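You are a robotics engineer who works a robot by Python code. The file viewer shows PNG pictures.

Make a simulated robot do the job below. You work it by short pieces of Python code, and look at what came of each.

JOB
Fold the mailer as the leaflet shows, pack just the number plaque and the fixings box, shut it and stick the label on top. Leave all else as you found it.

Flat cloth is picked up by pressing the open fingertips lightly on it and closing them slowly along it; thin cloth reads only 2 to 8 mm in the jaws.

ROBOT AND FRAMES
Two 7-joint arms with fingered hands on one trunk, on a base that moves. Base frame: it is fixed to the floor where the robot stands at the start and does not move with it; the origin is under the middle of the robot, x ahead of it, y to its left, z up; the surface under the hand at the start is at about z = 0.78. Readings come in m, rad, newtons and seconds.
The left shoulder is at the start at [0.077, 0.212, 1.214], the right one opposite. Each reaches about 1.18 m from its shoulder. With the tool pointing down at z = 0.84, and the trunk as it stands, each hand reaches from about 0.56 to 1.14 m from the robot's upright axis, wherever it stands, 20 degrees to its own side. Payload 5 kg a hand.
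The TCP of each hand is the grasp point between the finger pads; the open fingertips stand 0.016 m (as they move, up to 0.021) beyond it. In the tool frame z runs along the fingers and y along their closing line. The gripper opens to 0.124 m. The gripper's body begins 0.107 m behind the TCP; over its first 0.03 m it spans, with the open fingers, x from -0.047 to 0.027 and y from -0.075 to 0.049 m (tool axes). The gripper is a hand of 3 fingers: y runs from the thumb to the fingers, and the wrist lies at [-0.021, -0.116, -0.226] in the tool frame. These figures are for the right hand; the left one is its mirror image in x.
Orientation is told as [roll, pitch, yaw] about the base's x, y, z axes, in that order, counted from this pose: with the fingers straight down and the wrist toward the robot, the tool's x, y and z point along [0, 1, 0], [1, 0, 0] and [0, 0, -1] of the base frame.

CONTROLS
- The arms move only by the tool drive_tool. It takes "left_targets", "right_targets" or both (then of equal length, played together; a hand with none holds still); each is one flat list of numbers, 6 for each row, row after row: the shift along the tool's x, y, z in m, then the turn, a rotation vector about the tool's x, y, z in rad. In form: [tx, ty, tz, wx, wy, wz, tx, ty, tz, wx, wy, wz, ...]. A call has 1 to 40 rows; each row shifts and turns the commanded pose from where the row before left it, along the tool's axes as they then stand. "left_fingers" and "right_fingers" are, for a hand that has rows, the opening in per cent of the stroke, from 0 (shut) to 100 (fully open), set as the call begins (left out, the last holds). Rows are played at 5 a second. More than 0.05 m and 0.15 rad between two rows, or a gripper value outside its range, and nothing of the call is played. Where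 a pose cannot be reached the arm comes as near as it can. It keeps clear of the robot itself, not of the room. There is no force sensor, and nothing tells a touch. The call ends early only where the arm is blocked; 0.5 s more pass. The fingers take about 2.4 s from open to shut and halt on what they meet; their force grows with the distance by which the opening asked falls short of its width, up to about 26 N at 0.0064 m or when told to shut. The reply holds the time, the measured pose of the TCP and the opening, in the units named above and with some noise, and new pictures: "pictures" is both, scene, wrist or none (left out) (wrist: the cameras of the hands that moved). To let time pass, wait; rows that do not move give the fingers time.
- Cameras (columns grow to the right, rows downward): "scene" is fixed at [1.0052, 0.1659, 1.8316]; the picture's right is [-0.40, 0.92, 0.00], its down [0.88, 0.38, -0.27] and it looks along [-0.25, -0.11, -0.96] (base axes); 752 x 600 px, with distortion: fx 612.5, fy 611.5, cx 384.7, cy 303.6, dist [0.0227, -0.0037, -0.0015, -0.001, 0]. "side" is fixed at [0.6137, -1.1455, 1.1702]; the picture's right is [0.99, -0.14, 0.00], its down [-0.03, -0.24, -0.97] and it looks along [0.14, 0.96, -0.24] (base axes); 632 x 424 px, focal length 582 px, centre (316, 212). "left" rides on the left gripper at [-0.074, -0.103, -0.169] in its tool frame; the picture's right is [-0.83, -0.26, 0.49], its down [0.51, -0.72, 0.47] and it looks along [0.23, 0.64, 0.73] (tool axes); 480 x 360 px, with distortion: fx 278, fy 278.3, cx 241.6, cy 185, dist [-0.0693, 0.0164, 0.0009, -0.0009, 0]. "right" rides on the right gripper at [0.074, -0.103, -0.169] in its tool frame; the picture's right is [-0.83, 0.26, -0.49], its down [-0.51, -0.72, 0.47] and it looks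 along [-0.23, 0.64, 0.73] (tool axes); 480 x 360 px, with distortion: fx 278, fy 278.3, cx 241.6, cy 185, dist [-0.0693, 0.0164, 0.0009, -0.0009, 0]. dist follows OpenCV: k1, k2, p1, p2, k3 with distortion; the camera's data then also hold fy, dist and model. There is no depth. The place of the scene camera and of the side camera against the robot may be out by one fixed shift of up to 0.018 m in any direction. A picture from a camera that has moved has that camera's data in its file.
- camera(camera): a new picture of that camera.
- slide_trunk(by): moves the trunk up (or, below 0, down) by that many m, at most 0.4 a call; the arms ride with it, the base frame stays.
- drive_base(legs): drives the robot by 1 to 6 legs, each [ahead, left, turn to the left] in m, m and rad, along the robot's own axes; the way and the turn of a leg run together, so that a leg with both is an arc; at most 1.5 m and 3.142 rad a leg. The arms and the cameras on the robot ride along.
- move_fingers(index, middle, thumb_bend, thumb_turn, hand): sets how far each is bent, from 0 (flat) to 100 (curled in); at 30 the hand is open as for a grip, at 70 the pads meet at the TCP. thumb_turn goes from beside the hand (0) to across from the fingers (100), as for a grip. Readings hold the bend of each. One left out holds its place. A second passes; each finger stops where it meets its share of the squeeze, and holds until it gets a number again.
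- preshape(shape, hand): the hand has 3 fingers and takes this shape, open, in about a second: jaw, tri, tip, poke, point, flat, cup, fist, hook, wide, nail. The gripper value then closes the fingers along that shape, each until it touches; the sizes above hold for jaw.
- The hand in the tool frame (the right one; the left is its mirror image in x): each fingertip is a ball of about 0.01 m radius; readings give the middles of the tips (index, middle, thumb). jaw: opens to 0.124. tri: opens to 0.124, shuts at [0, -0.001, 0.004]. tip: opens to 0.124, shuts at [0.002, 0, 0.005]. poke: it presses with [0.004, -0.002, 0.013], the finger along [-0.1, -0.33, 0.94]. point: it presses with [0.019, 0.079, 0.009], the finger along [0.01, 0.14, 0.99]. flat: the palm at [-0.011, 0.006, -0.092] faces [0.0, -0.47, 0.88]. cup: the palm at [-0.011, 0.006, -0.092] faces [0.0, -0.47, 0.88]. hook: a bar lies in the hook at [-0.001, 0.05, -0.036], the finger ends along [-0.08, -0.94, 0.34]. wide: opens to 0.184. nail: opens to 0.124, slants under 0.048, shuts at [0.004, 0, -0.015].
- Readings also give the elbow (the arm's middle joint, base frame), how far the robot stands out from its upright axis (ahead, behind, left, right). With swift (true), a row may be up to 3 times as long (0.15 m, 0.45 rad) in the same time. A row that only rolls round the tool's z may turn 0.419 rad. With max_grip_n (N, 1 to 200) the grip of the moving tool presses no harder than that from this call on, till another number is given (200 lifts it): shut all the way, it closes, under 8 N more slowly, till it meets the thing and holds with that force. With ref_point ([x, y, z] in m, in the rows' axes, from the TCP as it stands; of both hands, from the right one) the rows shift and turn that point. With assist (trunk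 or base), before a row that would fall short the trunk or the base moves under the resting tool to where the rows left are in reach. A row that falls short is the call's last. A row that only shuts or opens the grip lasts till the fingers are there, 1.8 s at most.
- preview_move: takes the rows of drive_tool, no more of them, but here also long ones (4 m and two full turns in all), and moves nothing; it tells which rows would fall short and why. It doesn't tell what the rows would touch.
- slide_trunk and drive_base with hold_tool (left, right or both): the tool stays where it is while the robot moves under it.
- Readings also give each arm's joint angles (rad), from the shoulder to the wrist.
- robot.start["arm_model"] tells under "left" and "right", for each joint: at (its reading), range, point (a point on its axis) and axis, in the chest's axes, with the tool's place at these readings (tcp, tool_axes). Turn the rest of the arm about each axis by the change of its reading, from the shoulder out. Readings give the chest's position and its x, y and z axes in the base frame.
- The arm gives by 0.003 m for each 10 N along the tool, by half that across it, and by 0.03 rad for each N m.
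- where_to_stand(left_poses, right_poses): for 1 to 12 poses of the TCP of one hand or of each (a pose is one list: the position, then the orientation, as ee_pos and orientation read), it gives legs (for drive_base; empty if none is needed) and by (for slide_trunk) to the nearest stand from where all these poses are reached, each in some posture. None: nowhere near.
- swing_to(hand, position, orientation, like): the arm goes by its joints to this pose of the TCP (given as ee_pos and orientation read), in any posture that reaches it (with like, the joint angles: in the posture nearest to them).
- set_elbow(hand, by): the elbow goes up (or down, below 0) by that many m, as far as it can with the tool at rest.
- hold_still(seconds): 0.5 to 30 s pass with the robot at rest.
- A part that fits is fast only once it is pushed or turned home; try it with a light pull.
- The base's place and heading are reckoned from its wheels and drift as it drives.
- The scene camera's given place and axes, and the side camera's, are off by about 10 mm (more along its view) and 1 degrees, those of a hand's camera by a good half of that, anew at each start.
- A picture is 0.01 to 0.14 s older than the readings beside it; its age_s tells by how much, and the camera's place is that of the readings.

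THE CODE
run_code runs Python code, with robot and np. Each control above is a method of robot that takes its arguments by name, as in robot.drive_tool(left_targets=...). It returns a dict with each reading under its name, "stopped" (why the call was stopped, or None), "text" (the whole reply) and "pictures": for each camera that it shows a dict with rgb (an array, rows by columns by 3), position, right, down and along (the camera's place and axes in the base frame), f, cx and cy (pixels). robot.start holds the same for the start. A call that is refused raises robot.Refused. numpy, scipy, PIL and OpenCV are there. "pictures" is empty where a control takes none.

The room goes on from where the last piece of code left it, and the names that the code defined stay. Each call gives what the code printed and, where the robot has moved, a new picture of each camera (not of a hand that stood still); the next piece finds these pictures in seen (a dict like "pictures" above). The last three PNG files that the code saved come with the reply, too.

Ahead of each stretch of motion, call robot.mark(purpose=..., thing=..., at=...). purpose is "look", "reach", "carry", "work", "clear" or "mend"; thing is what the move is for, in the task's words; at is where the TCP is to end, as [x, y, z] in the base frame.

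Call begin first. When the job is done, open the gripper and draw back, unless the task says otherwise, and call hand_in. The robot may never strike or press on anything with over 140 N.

Request:
begin()

```text
The code runs in /workdir/runs/start0.
clock: 0.0
left_ee_pos: [0.6269, 0.1931, 0.9114]
left_orientation: [-0.002, 0.0, 0.0]
left_gripper_width: 0.1235
left_shape: jaw
left_bend: [30.0, 30.0, 30.0, 97.0]
left_fingertips: [[-0.0092, 0.0711, 0.0035], [0.016, 0.0706, 0.0054], [-0.0004, -0.0723, 0.002]]
left_joint angles: [0.965, 0.651, -0.412, 2.304, 0.503, -1.791, 0.719]
left_elbow: [0.28, 0.4895, 0.88]
right_ee_pos: [0.6093, -0.3325, 0.9857]
right_orientation: [0.0, 0.002, 0.001]
right_gripper_width: 0.1236
right_shape: jaw
right_bend: [30.0, 30.0, 30.0, 97.0]
right_fingertips: [[0.009, 0.0709, 0.0041], [-0.0156, 0.072, 0.006], [0.0002, -0.0716, 0.0022]]
right_joint angles: [0.124, 2.445, -0.028, 2.306, 0.819, -0.433, 1.738]
right_elbow: [0.2502, -0.5203, 1.5382]
trunk travel left (down, up): [-0.409, 0.155]
robot x, y, heading: [-0.0018, -0.0003, 0.002]
stands out: [0.723, 0.268, 0.581, 0.612]
chest position: [0.059, 0.0002, 1.2229]
chest axes: [[0.8739, 0.0, -0.4861], [0.0, 1.0, 0.0], [0.4861, 0.0, 0.8739]]
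at 0 s; pictures: scene, right, left, side
```

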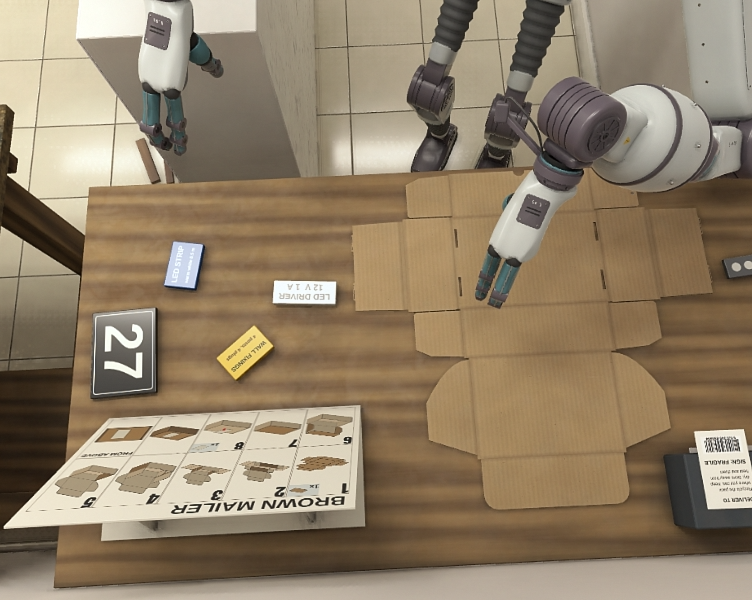

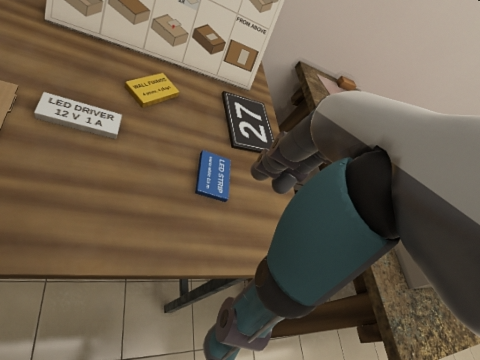

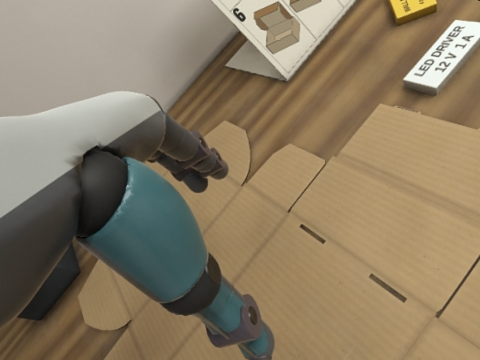

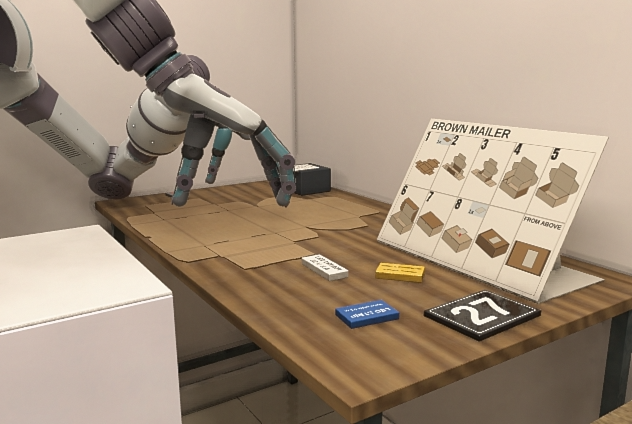

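```python
from PIL import Image
import cv2, json
print(robot.start.keys())
P=robot.start['pictures']
for k,v in P.items():
    print(k,{a:(b if a!='rgb' else b.shape) for a,b in v.items()})
print(robot.start['arm_model'])
def crop(img,box,s,name):
    x0,y0,x1,y1=box
    im=Image.fromarray(img[y0:y1,x0:x1]).resize((int((x1-x0)*s),int((y1-y0)*s)),Image.BICUBIC)
    im.save(name)
crop(P['side']['rgb'],(370,110,620,310),5,'a.png')
im=Image.fromarray(P['scene']['rgb'][395:545,0:380]).rotate(180).resize((380*4,150*4),Image.BICUBIC); im.save('b.png')
crop(P['scene']['rgb'],(340,150,752,560),3,'c.png')
```

```text
dict_keys(['stopped', 'text', 'clock', 'left_ee_pos', 'left_orientation', 'left_gripper_width', 'left_shape', 'left_bend', 'left_fingertips', 'left_joint angles', 'left_elbow', 'right_ee_pos', 'right_orientation', 'right_gripper_width', 'right_shape', 'right_bend', 'right_fingertips', 'right_joint angles', 'right_elbow', 'trunk travel left (down, up)', 'robot x, y, heading', 'stands out', 'chest position', 'chest axes', 'pictures', 'arm_model'])
scene {'position': array([1.0052, 0.1659, 1.8316]), 'right': array([-0.3994,  0.9168,  0.    ]), 'down': array([ 0.8831,  0.3848, -0.2684]), 'along': array([-0.2461, -0.1072, -0.9633]), 'f': 612.5, 'cx': 384.7, 'cy': 303.6, 'fy': 611.5, 'dist': array([ 0.0227, -0.0037, -0.0015, -0.001 ,  0.    ]), 'model': 'radial', 'age_s': 0.097, 'rgb': (600, 752, 3)}
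right {'position': array([ 0.5057, -0.2589,  1.1544]), 'right': array([ 0.2624, -0.8301,  0.4921]), 'down': array([-0.7218, -0.5072, -0.4709]), 'along': array([ 0.6405, -0.2316, -0.7323]), 'f': 278.0, 'cx': 241.6, 'cy': 185.0, 'fy': 278.3, 'dist': array([-0.0693,  0.0164,  0.0009, -0.0009,  0.    ]), 'model': 'radial', 'age_s': 0.063, 'rgb': (360, 480, 3)}
left {'position': array([0.5247, 0.1192, 1.0803]), 'right': array([-0.2622, -0.8304, -0.4917]), 'down': array([-0.7216,  0.5069, -0.4714]), 'along': array([ 0.6407,  0.2312, -0.7322]), 'f': 278.0, 'cx': 241.6, 'cy': 185.0, 'fy': 278.3, 'dist': array([-0.0693,  0.0164,  0.0009, -0.0009,  0.    ]), 'model': 'radial', 'age_s': 0.094, 'rgb': (360, 480, 3)}
side {'position': array([ 0.6137, -1.1455,  1.1702]), 'right': array([ 0.9902, -0.1399,  0.    ]), 'down': array([-0.0342, -0.2423, -0.9696]), 'along': array([ 0.1357,  0.9601, -0.2447]), 'f': 582.5, 'cx': 316.0, 'cy': 212.0, 'age_s': 0.095, 'rgb': (424, 632, 3)}
{'left': {'at': [0.96447, 0.65118, -0.41137, 2.30401, 0.50318, -1.79123, 0.71838], 'range': [[-1.15192, 2.96706], [-0.40143, 2.56563], [-2.56563, 2.56563], [0.03491, 2.51327], [-2.86234, 2.86234], [-2.00713, 2.00713], [-3.00197, 3.00197]], 'point': [[0.02, 0.1279, 0.0], [0.02, 0.2117, 0.0], [0.1138, 0.2987, -0.065], [0.3586, 0.4902, -0.1947], [0.4073, 0.4081, -0.0846], [0.4369, 0.2153, 0.1438], [0.4872, 0.2153, 0.1214]], 'axis': [[0.0, -1.0, 0.0], [0.5698, 0.0, 0.8218], [-0.6537, -0.6061, 0.4532], [0.2287, -0.7291, -0.6451], [-0.0985, 0.6419, -0.7604], [-0.2667, -0.7532, -0.6013], [-0.914, -0.0003, 0.4057]], 'slides': [False, False, False, False, False, False, False], 'tcp': [0.6477, 0.194, 0.0029], 'tool_axes': [[-0.0004, 1.0, -0.0002], [0.8741, 0.0005, 0.4858], [0.4858, 0.0, -0.8741]]}, 'right': {'at': [0.12357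, 2.44608, -0.02705, 2.3061, 0.81873, -0.43319, 1.73835], 'range': [[-1.15192, 2.96706], [-0.40143, 2.56563], [-2.56563, 2.56563], [0.03491, 2.51327], [-2.86234, 2.86234], [-2.00713, 2.00713], [-3.00197, 3.00197]], 'point': [[0.02, -0.128, 0.0], [0.02, -0.2117, 0.0], [0.0064, -0.3037, 0.1093], [0.0104, -0.519, 0.3683], [0.145, -0.478, 0.33], [0.3854, -0.3536, 0.2001], [0.4357, -0.3535, 0.1778]], 'axis': [[0.0, -1.0, 0.0], [-0.9924, 0.0, -0.1233], [-0.0946, -0.6408, 0.7618], [-0.0521, 0.7674, 0.639], [0.8007, 0.4145, -0.4325], [0.4002, 0.1671, 0.9011], [0.9139, 0.0007, -0.406]], 'slides': [False, False, False, False, False, False, False], 'tcp': [0.5961, -0.3321, 0.0592], 'tool_axes': [[-0.0007, 1.0, 0.0], [0.8742, 0.0007, 0.4855], [0.4855, 0.0003, -0.8742]]}}
at 0 s; pictures: a.png, b.png, c.png
```

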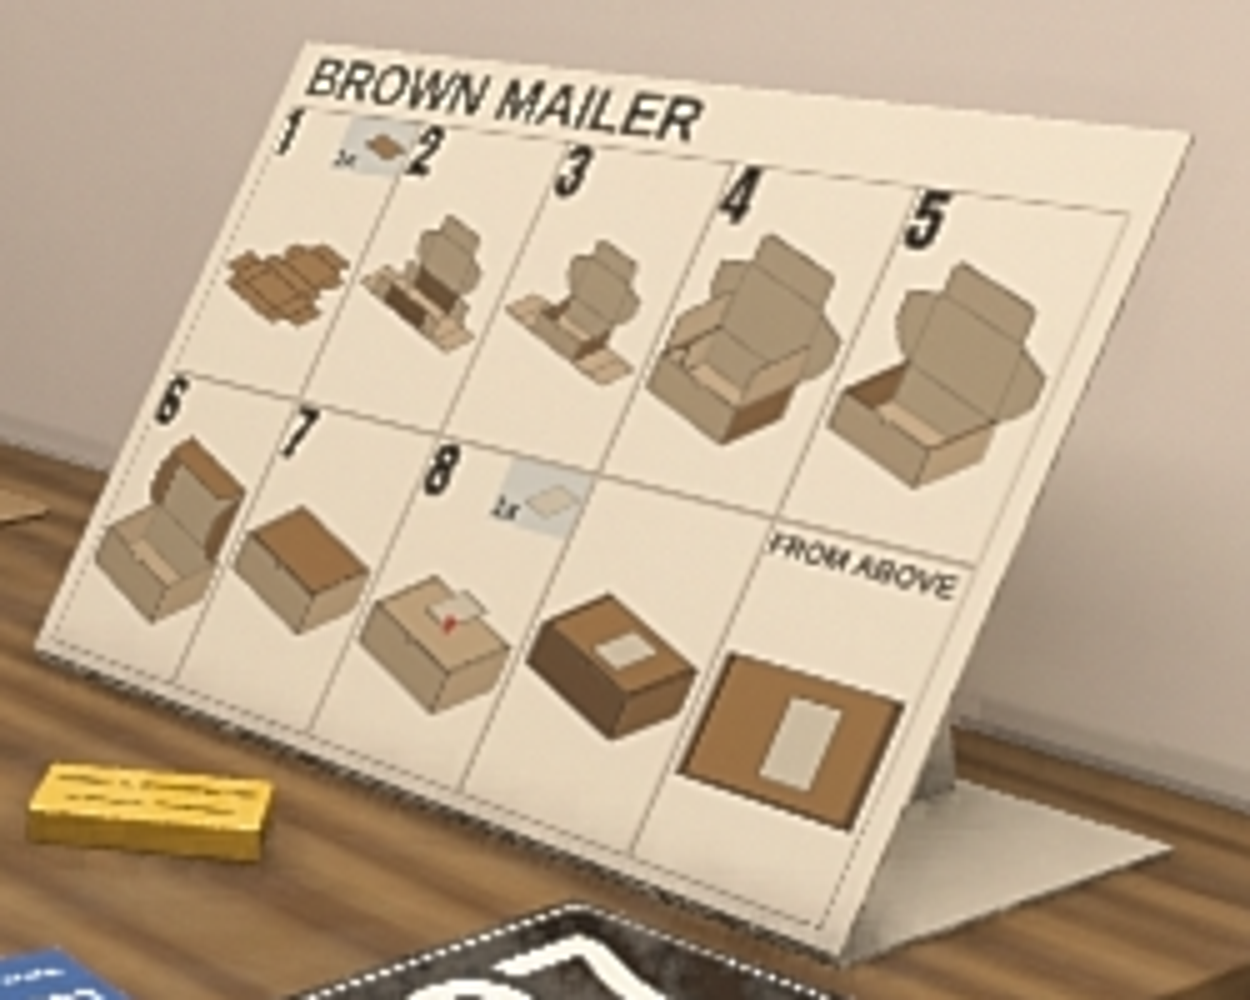

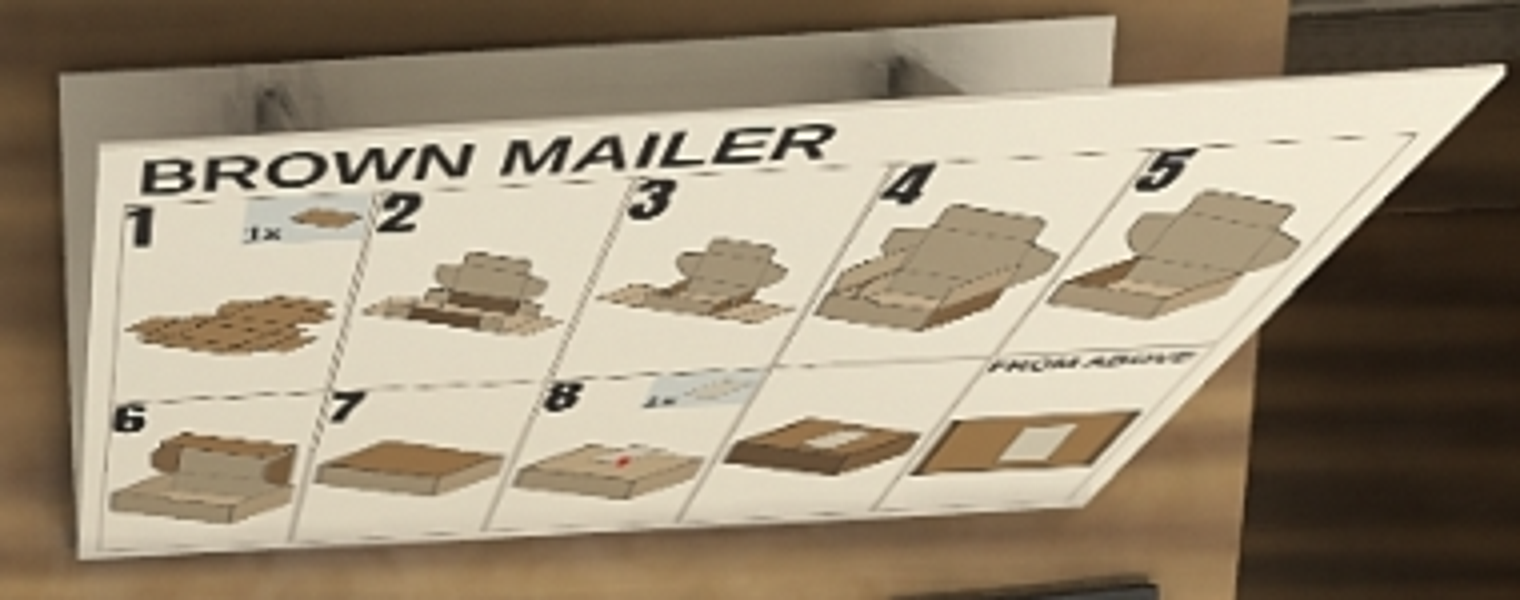

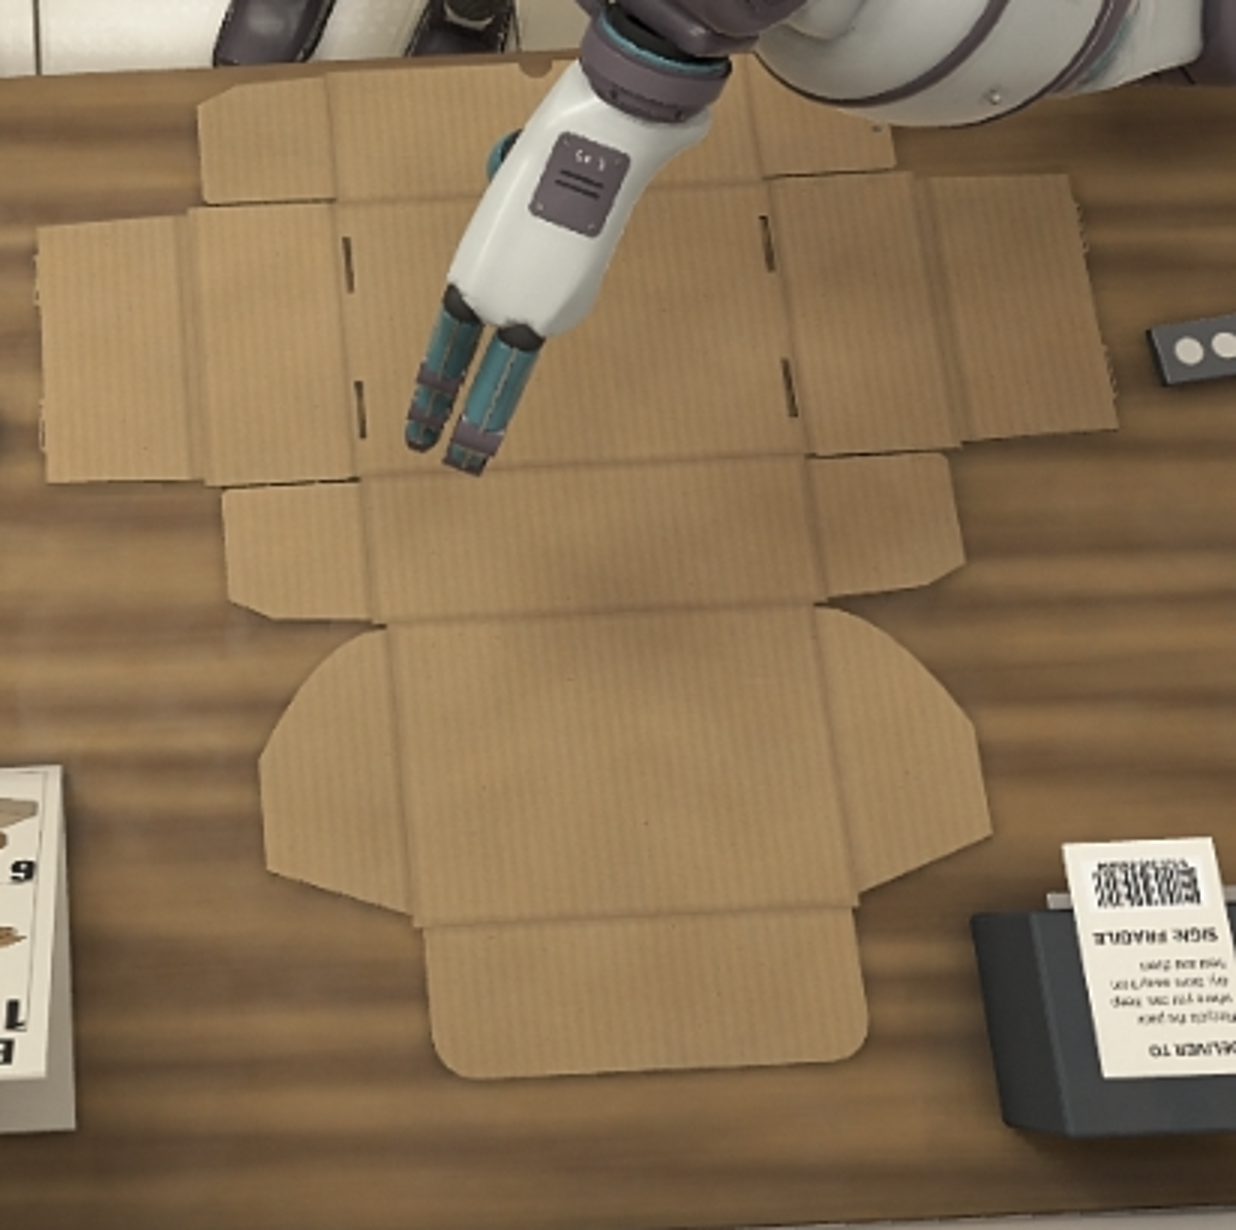

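```python
def camK(c):
    K=np.array([[c['f'],0,c['cx']],[0,c.get('fy',c['f']),c['cy']],[0,0,1.]])
    d=np.array(c.get('dist',np.zeros(5)),float)
    R=np.array([c['right'],c['down'],c['along']],float)
    U,_,Vt=np.linalg.svd(R); R=U@Vt
    return K,d,R,np.array(c['position'],float)
def proj(c,X):
    K,d,R,p=camK(c)
    X=np.atleast_2d(np.array(X,float))
    Y=(X-p)@R.T
    uv,_=cv2.projectPoints(Y.reshape(-1,1,3),np.zeros(3),np.zeros(3),K,d)
    return uv.reshape(-1,2)
def ray(c,uv):
    K,d,R,p=camK(c)
    uv=np.atleast_2d(np.array(uv,float))
    n=cv2.undistortPoints(uv.reshape(-1,1,2),K,d).reshape(-1,2)
    v=np.c_[n,np.ones(len(n))]@R
    return p,v/np.linalg.norm(v,axis=1,keepdims=True)
def onz(c,uv,z):
    p,v=ray(c,uv)
    t=(z-p[2])/v[:,2]
    return p+v*t[:,None]
def tri(obs):
    A=np.zeros((3,3));b=np.zeros(3);L=[]
    for c,uv in obs:
        p,v=ray(c,uv);v=v[0]
        M=np.eye(3)-np.outer(v,v);A+=M;b+=M@p;L.append((p,M))
    X=np.linalg.solve(A,b)
    return X,[float(np.linalg.norm(M@(X-p))) for p,M in L]
# many pictures averaged for less noise
def avgpic(name,n=6):
    acc=[];c=None
    for i in range(n):
        r=robot.camera(camera=name); c=r['pictures'][name]; acc.append(c['rgb'].astype(float))
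    c=dict(c); c['rgb']=np.clip(np.mean(acc,0),0,255).astype(np.uint8); return c
S0=avgpic('scene'); D0=avgpic('side'); L0=avgpic('left'); R0=avgpic('right')
src=np.float32([[370+305/5,110+42/5],[370+1192/5,110+132/5],[370+845/5,110+962/5],[370+35/5,110+652/5]])
dst=np.float32([[0,0],[1600,0],[1600,950],[0,950]])
H=cv2.getPerspectiveTransform(src,dst)
Image.fromarray(cv2.warpPerspective(D0['rgb'],H,(1600,950),flags=cv2.INTER_CUBIC)).save('a.png')
src=np.float32([[380-100/4,545-143/4],[380-1503/4,545-66/4],[380-1085/4,545-507/4],[380-80/4,545-558/4]])-0.5
H=cv2.getPerspectiveTransform(src,dst)
Image.fromarray(cv2.warpPerspective(S0['rgb'],H,(1600,950),flags=cv2.INTER_CUBIC)).save('b.png')
def topview(c,z,o,ex,ey,w,h,res=0.001):
    # image col along ex, row along ey
    u,v=np.meshgrid(np.arange(w),np.arange(h))
    X=np.array(o)[None]+u.reshape(-1,1)*res*np.array(ex)[None]+v.reshape(-1,1)*res*np.array(ey)[None]
    X[:,2]=z
    K,d,R,p=camK(c)
    Y=(X-p)@R.T
    x=Y[:,0]/Y[:,2];y=Y[:,1]/Y[:,2];r2=x*x+y*y
    k=1+d[0]*r2+d[1]*r2*r2+d[4]*r2**3
    xd=x*k+2*d[2]*x*y+d[3]*(r2+2*x*x); yd=y*k+d[2]*(r2+2*y*y)+2*d[3]*x*y
    U=(K[0,0]*xd+K[0,2]);V=(K[1,1]*yd+K[1,2])
    bad=(Y[:,2]<=0.01)|(r2>2.5); U[bad]=-10;V[bad]=-10
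    return cv2.remap(c['rgb'],U.reshape(h,w).astype(np.float32),V.reshape(h,w).astype(np.float32),cv2.INTER_CUBIC)
Image.fromarray(topview(S0,0.78,[1.4,0.9,0],[0,-1,0],[-1,0,0],1500,1200)).save('c.png')
print(robot.camera(camera='scene')['clock'] if 'clock' in robot.camera(camera='scene') else None)
```

```text
None
at 0 s; pictures: a.png, b.png, c.png
```

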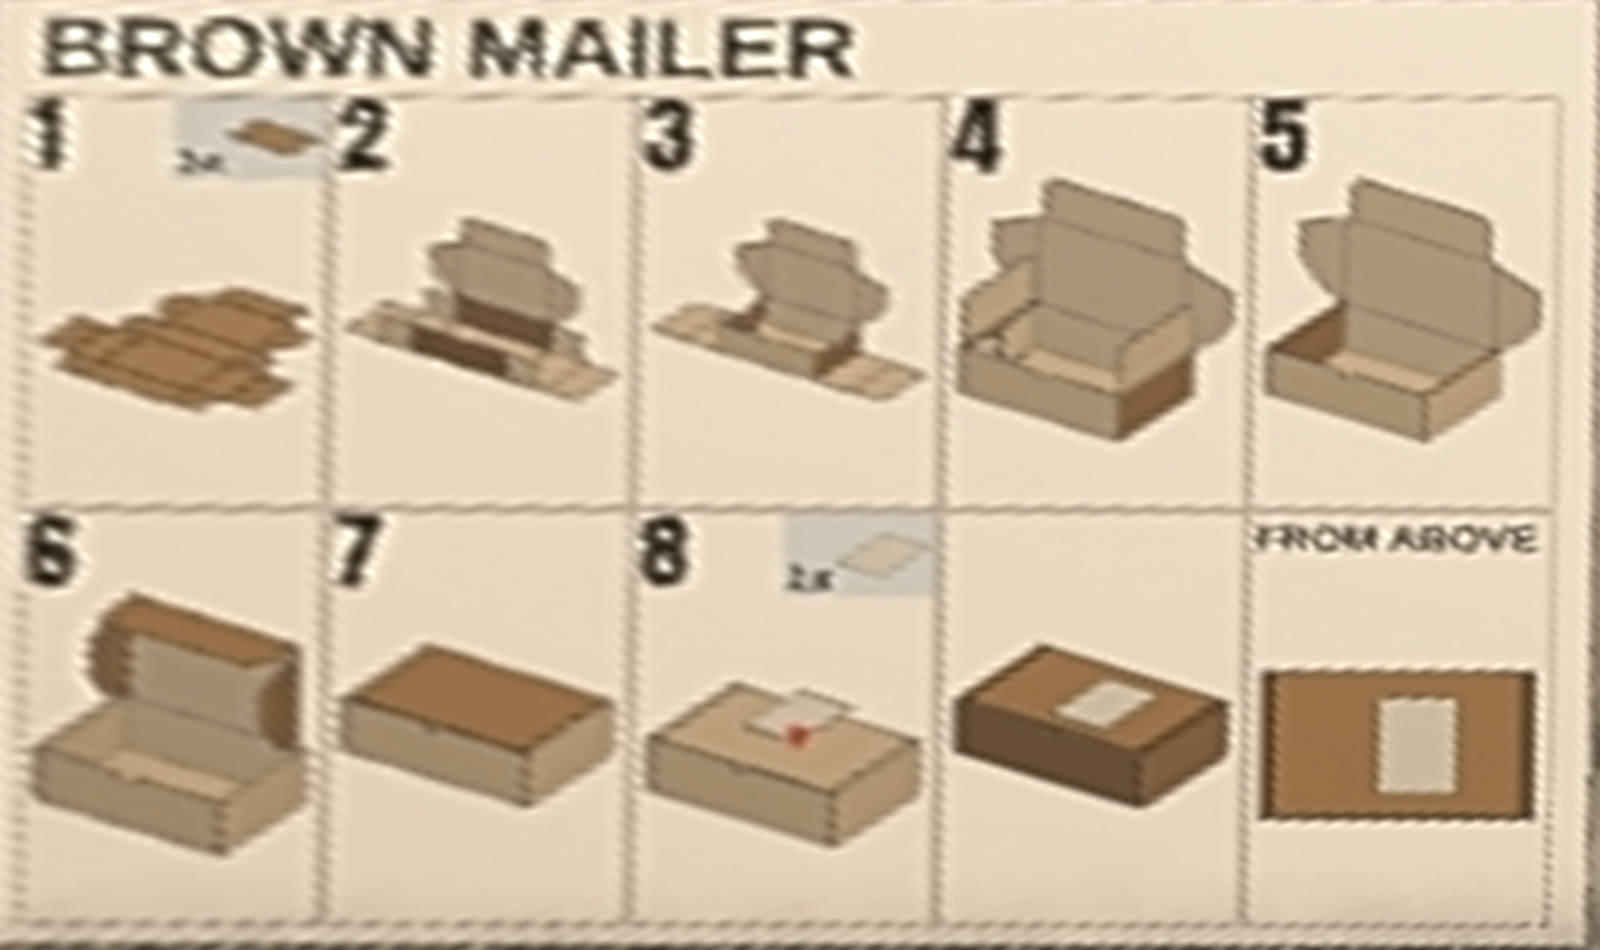

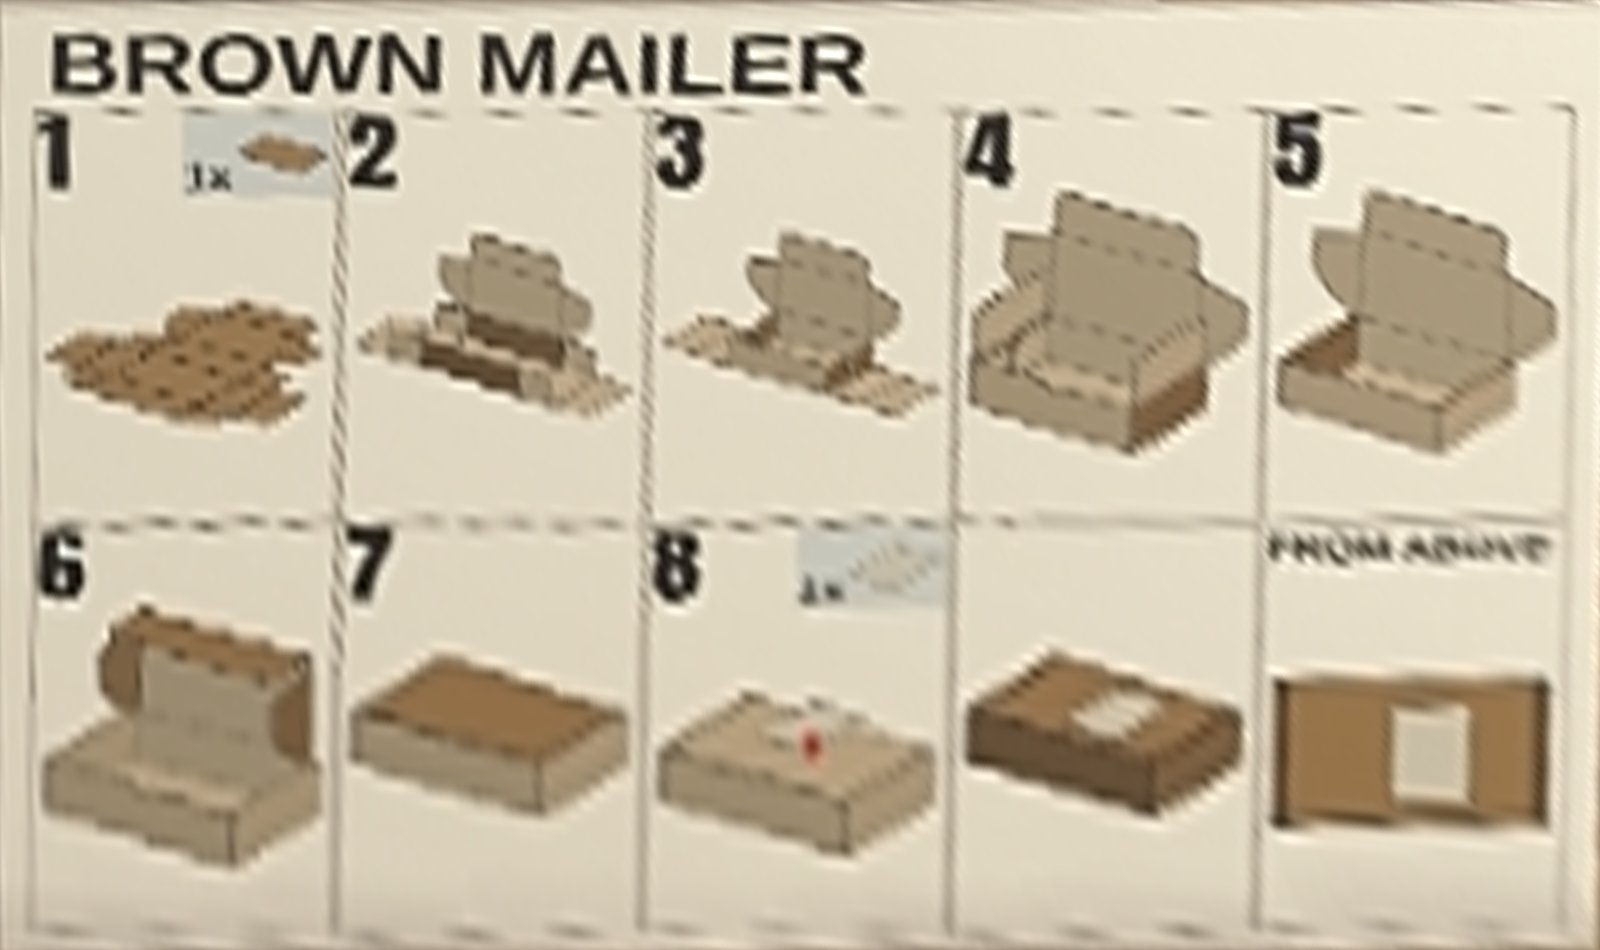

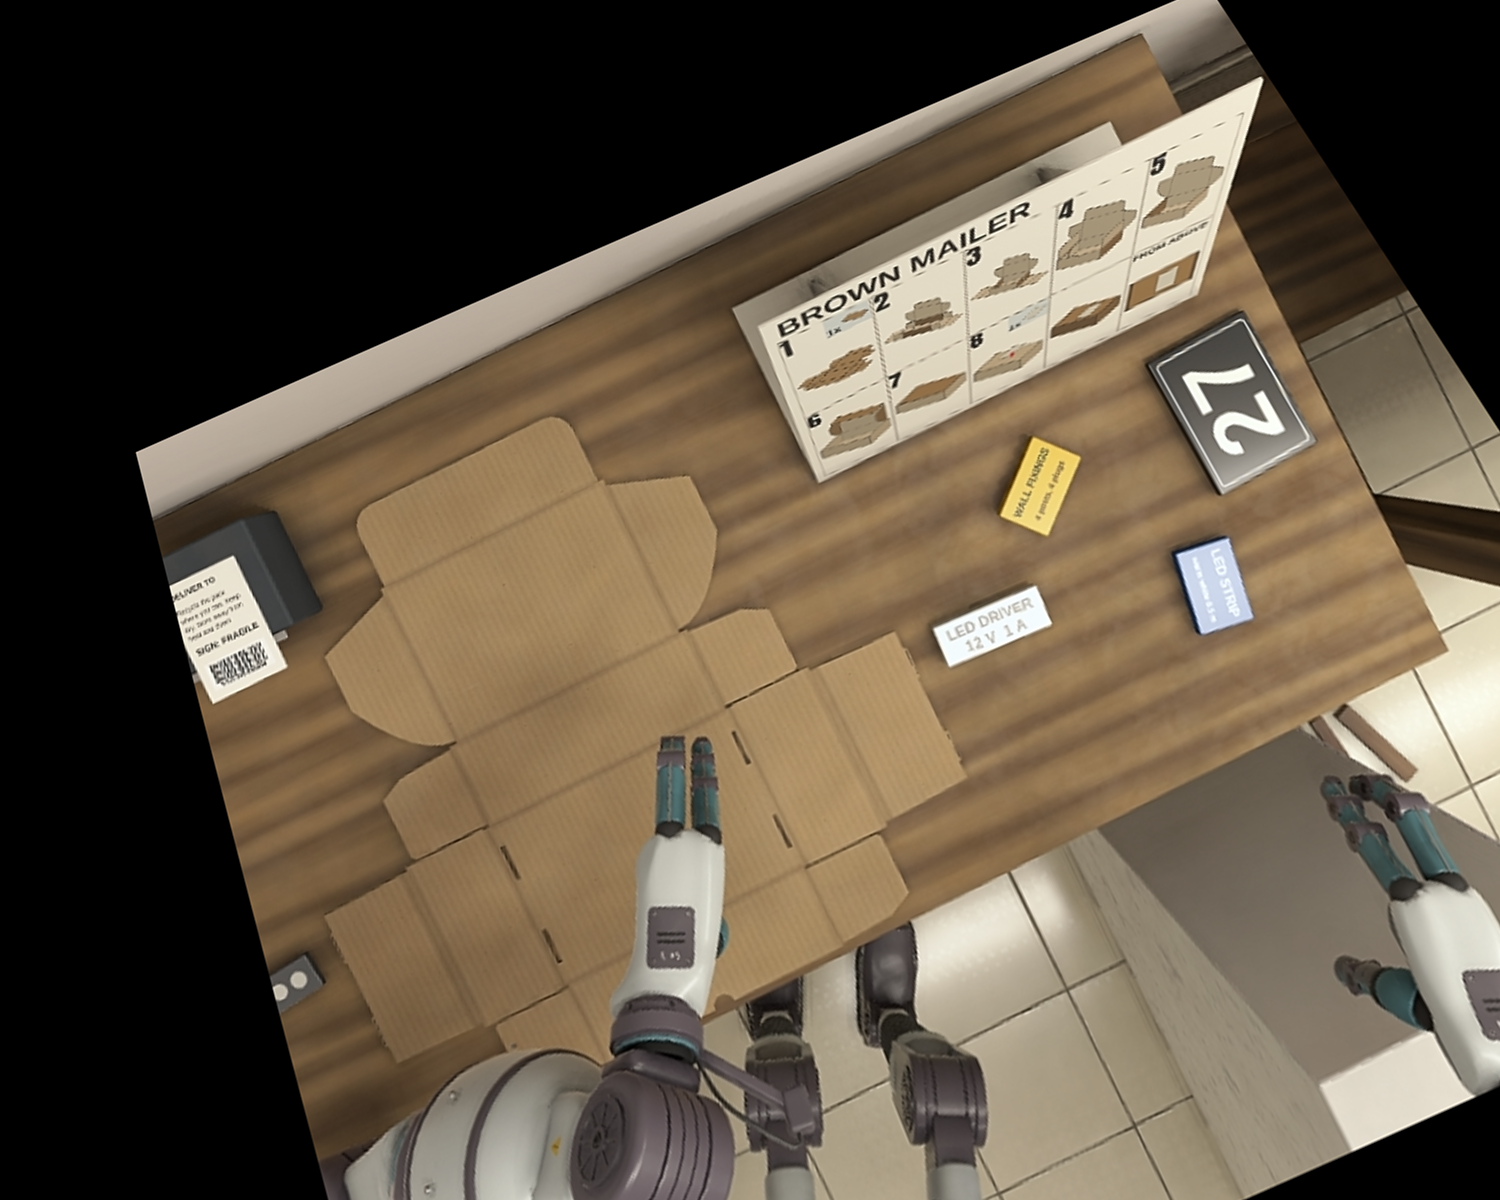

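```python
crop(D0['rgb'],(85,150,400,290),5,'a.png')
crop(L0['rgb'],(0,0,480,360),3,'b.png')
crop(R0['rgb'],(0,0,480,360),3,'c.png')
```

```text
at 0 s; pictures: a.png, b.png, c.png
```

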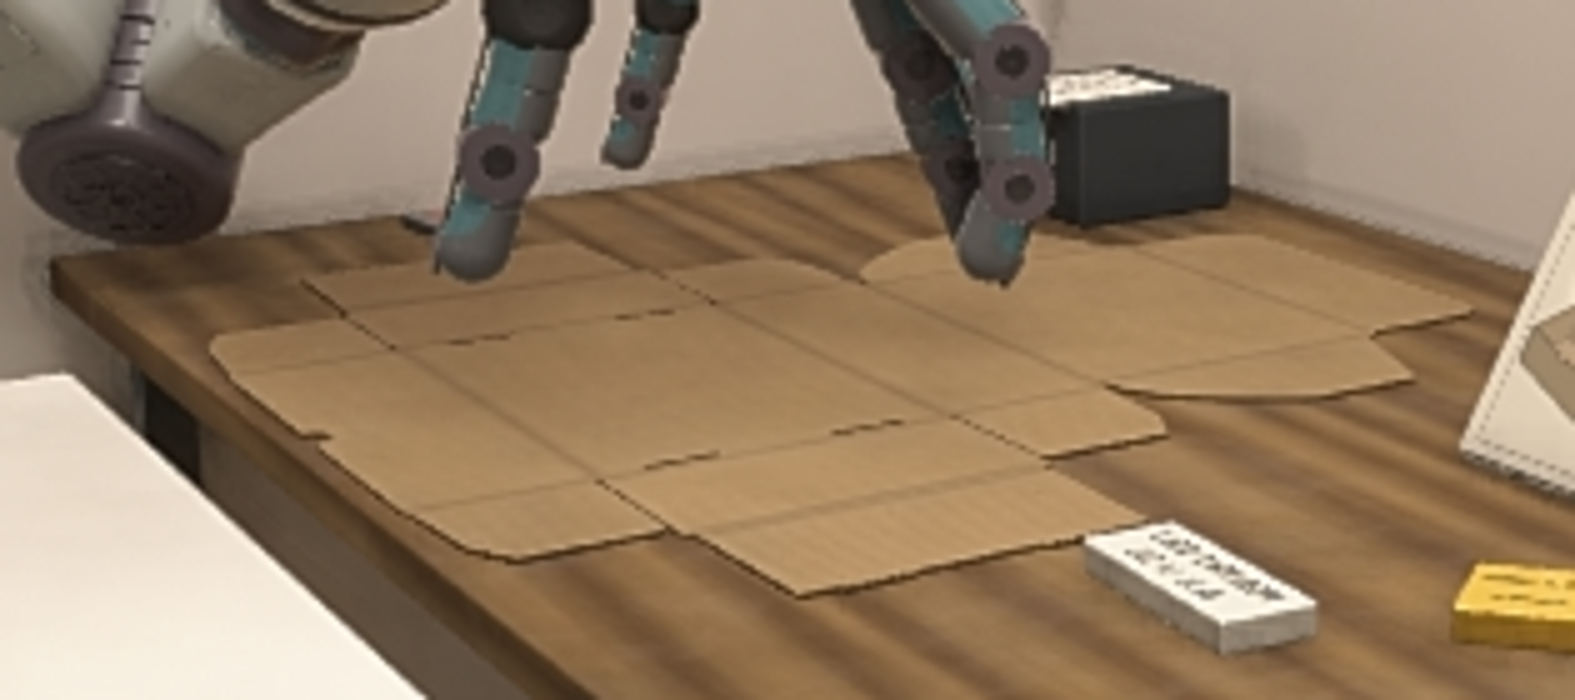

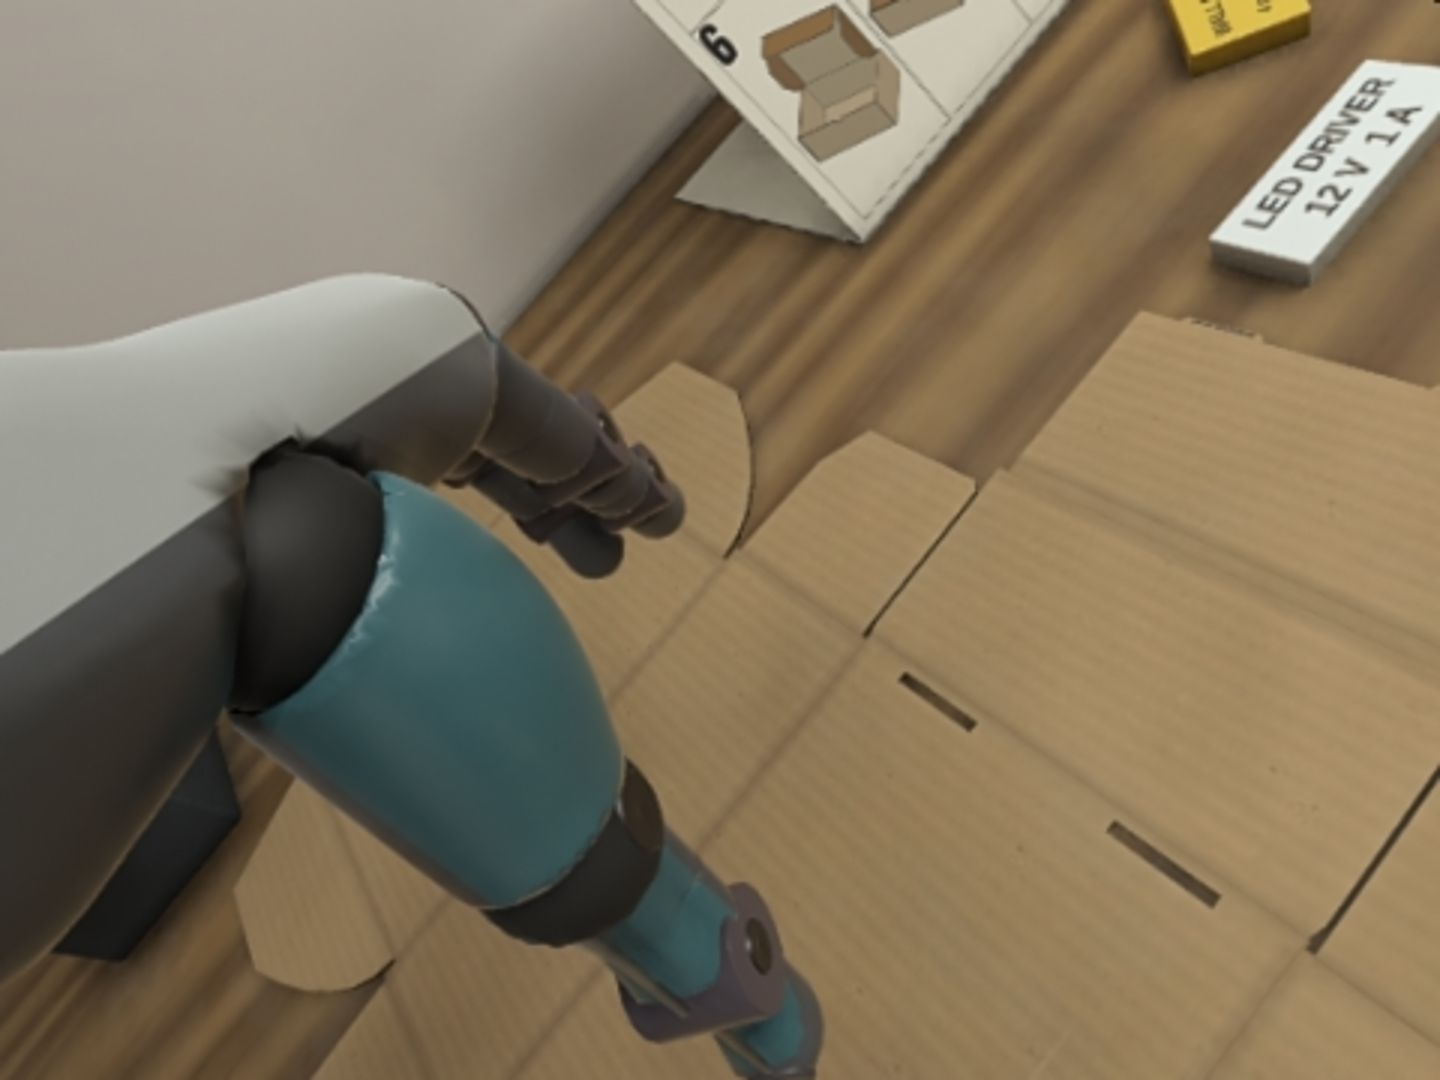

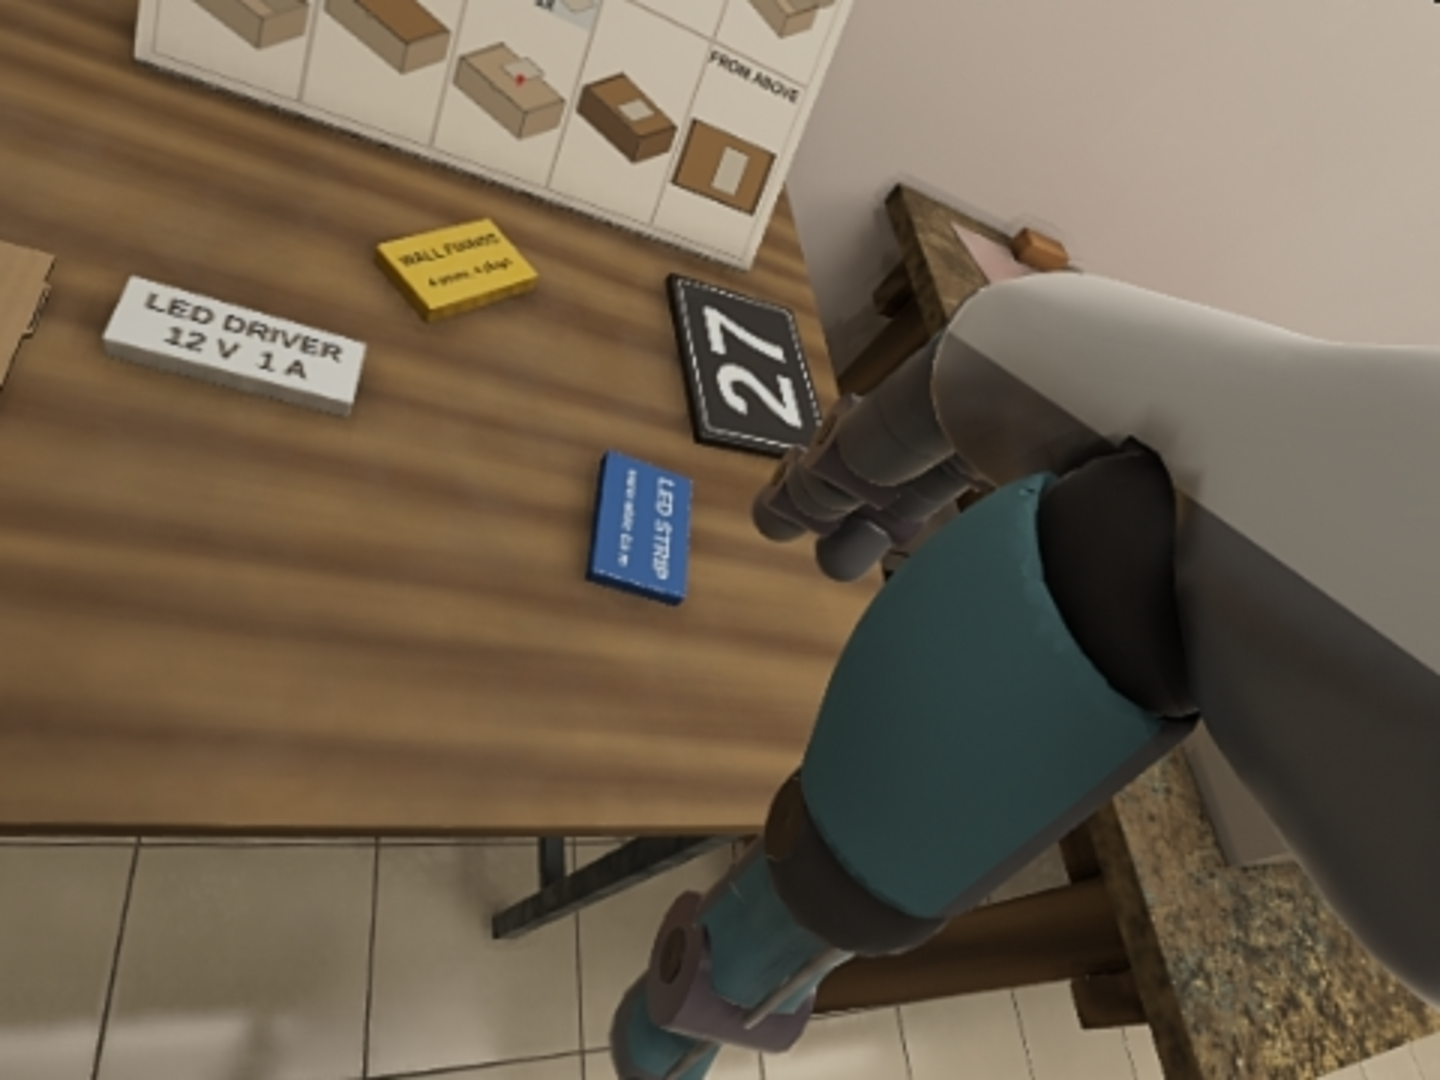

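```python
from PIL import ImageDraw
def zoom(c,box,s,name,pts=None,step=10,lines=None,gain=1.0):
    img=c['rgb'] if isinstance(c,dict) else c
    x0,y0,x1,y1=box
    a=img[y0:y1,x0:x1]
    if gain!=1: a=np.clip(a.astype(float)*gain,0,255).astype(np.uint8)
    im=Image.fromarray(a).resize((int((x1-x0)*s),int((y1-y0)*s)),Image.BICUBIC)
    d=ImageDraw.Draw(im)
    f=lambda u,v:((u-x0+0.5)*s,(v-y0+0.5)*s)
    if step:
        for u in range((x0//step+1)*step,x1,step):
            X=f(u,0)[0]; d.line([X,0,X,8],fill=(255,255,0)); 
            if u%(2*step)==0: d.text((X-8,10),str(u),fill=(255,255,0))
        for v in range((y0//step+1)*step,y1,step):
            Y=f(0,v)[1]; d.line([0,Y,8,Y],fill=(255,255,0))
            if v%(2*step)==0: d.text((10,Y-5),str(v),fill=(255,255,0))
    if lines is not None:
        for l in lines:
            d.line([f(*p) for p in l],fill=(0,255,255))
    if pts is not None:
        for p in pts:
            X,Y=f(*p); d.ellipse([X-3,Y-3,X+3,Y+3],outline=(255,0,0))
    im.save(name)
zoom(S0,(340,160,540,380),7,'a.png')
zoom(S0,(552,160,752,380),7,'b.png')
zoom(S0,(410,330,700,520),5,'c.png')
```

```text
at 0 s; pictures: a.png, b.png, c.png
```

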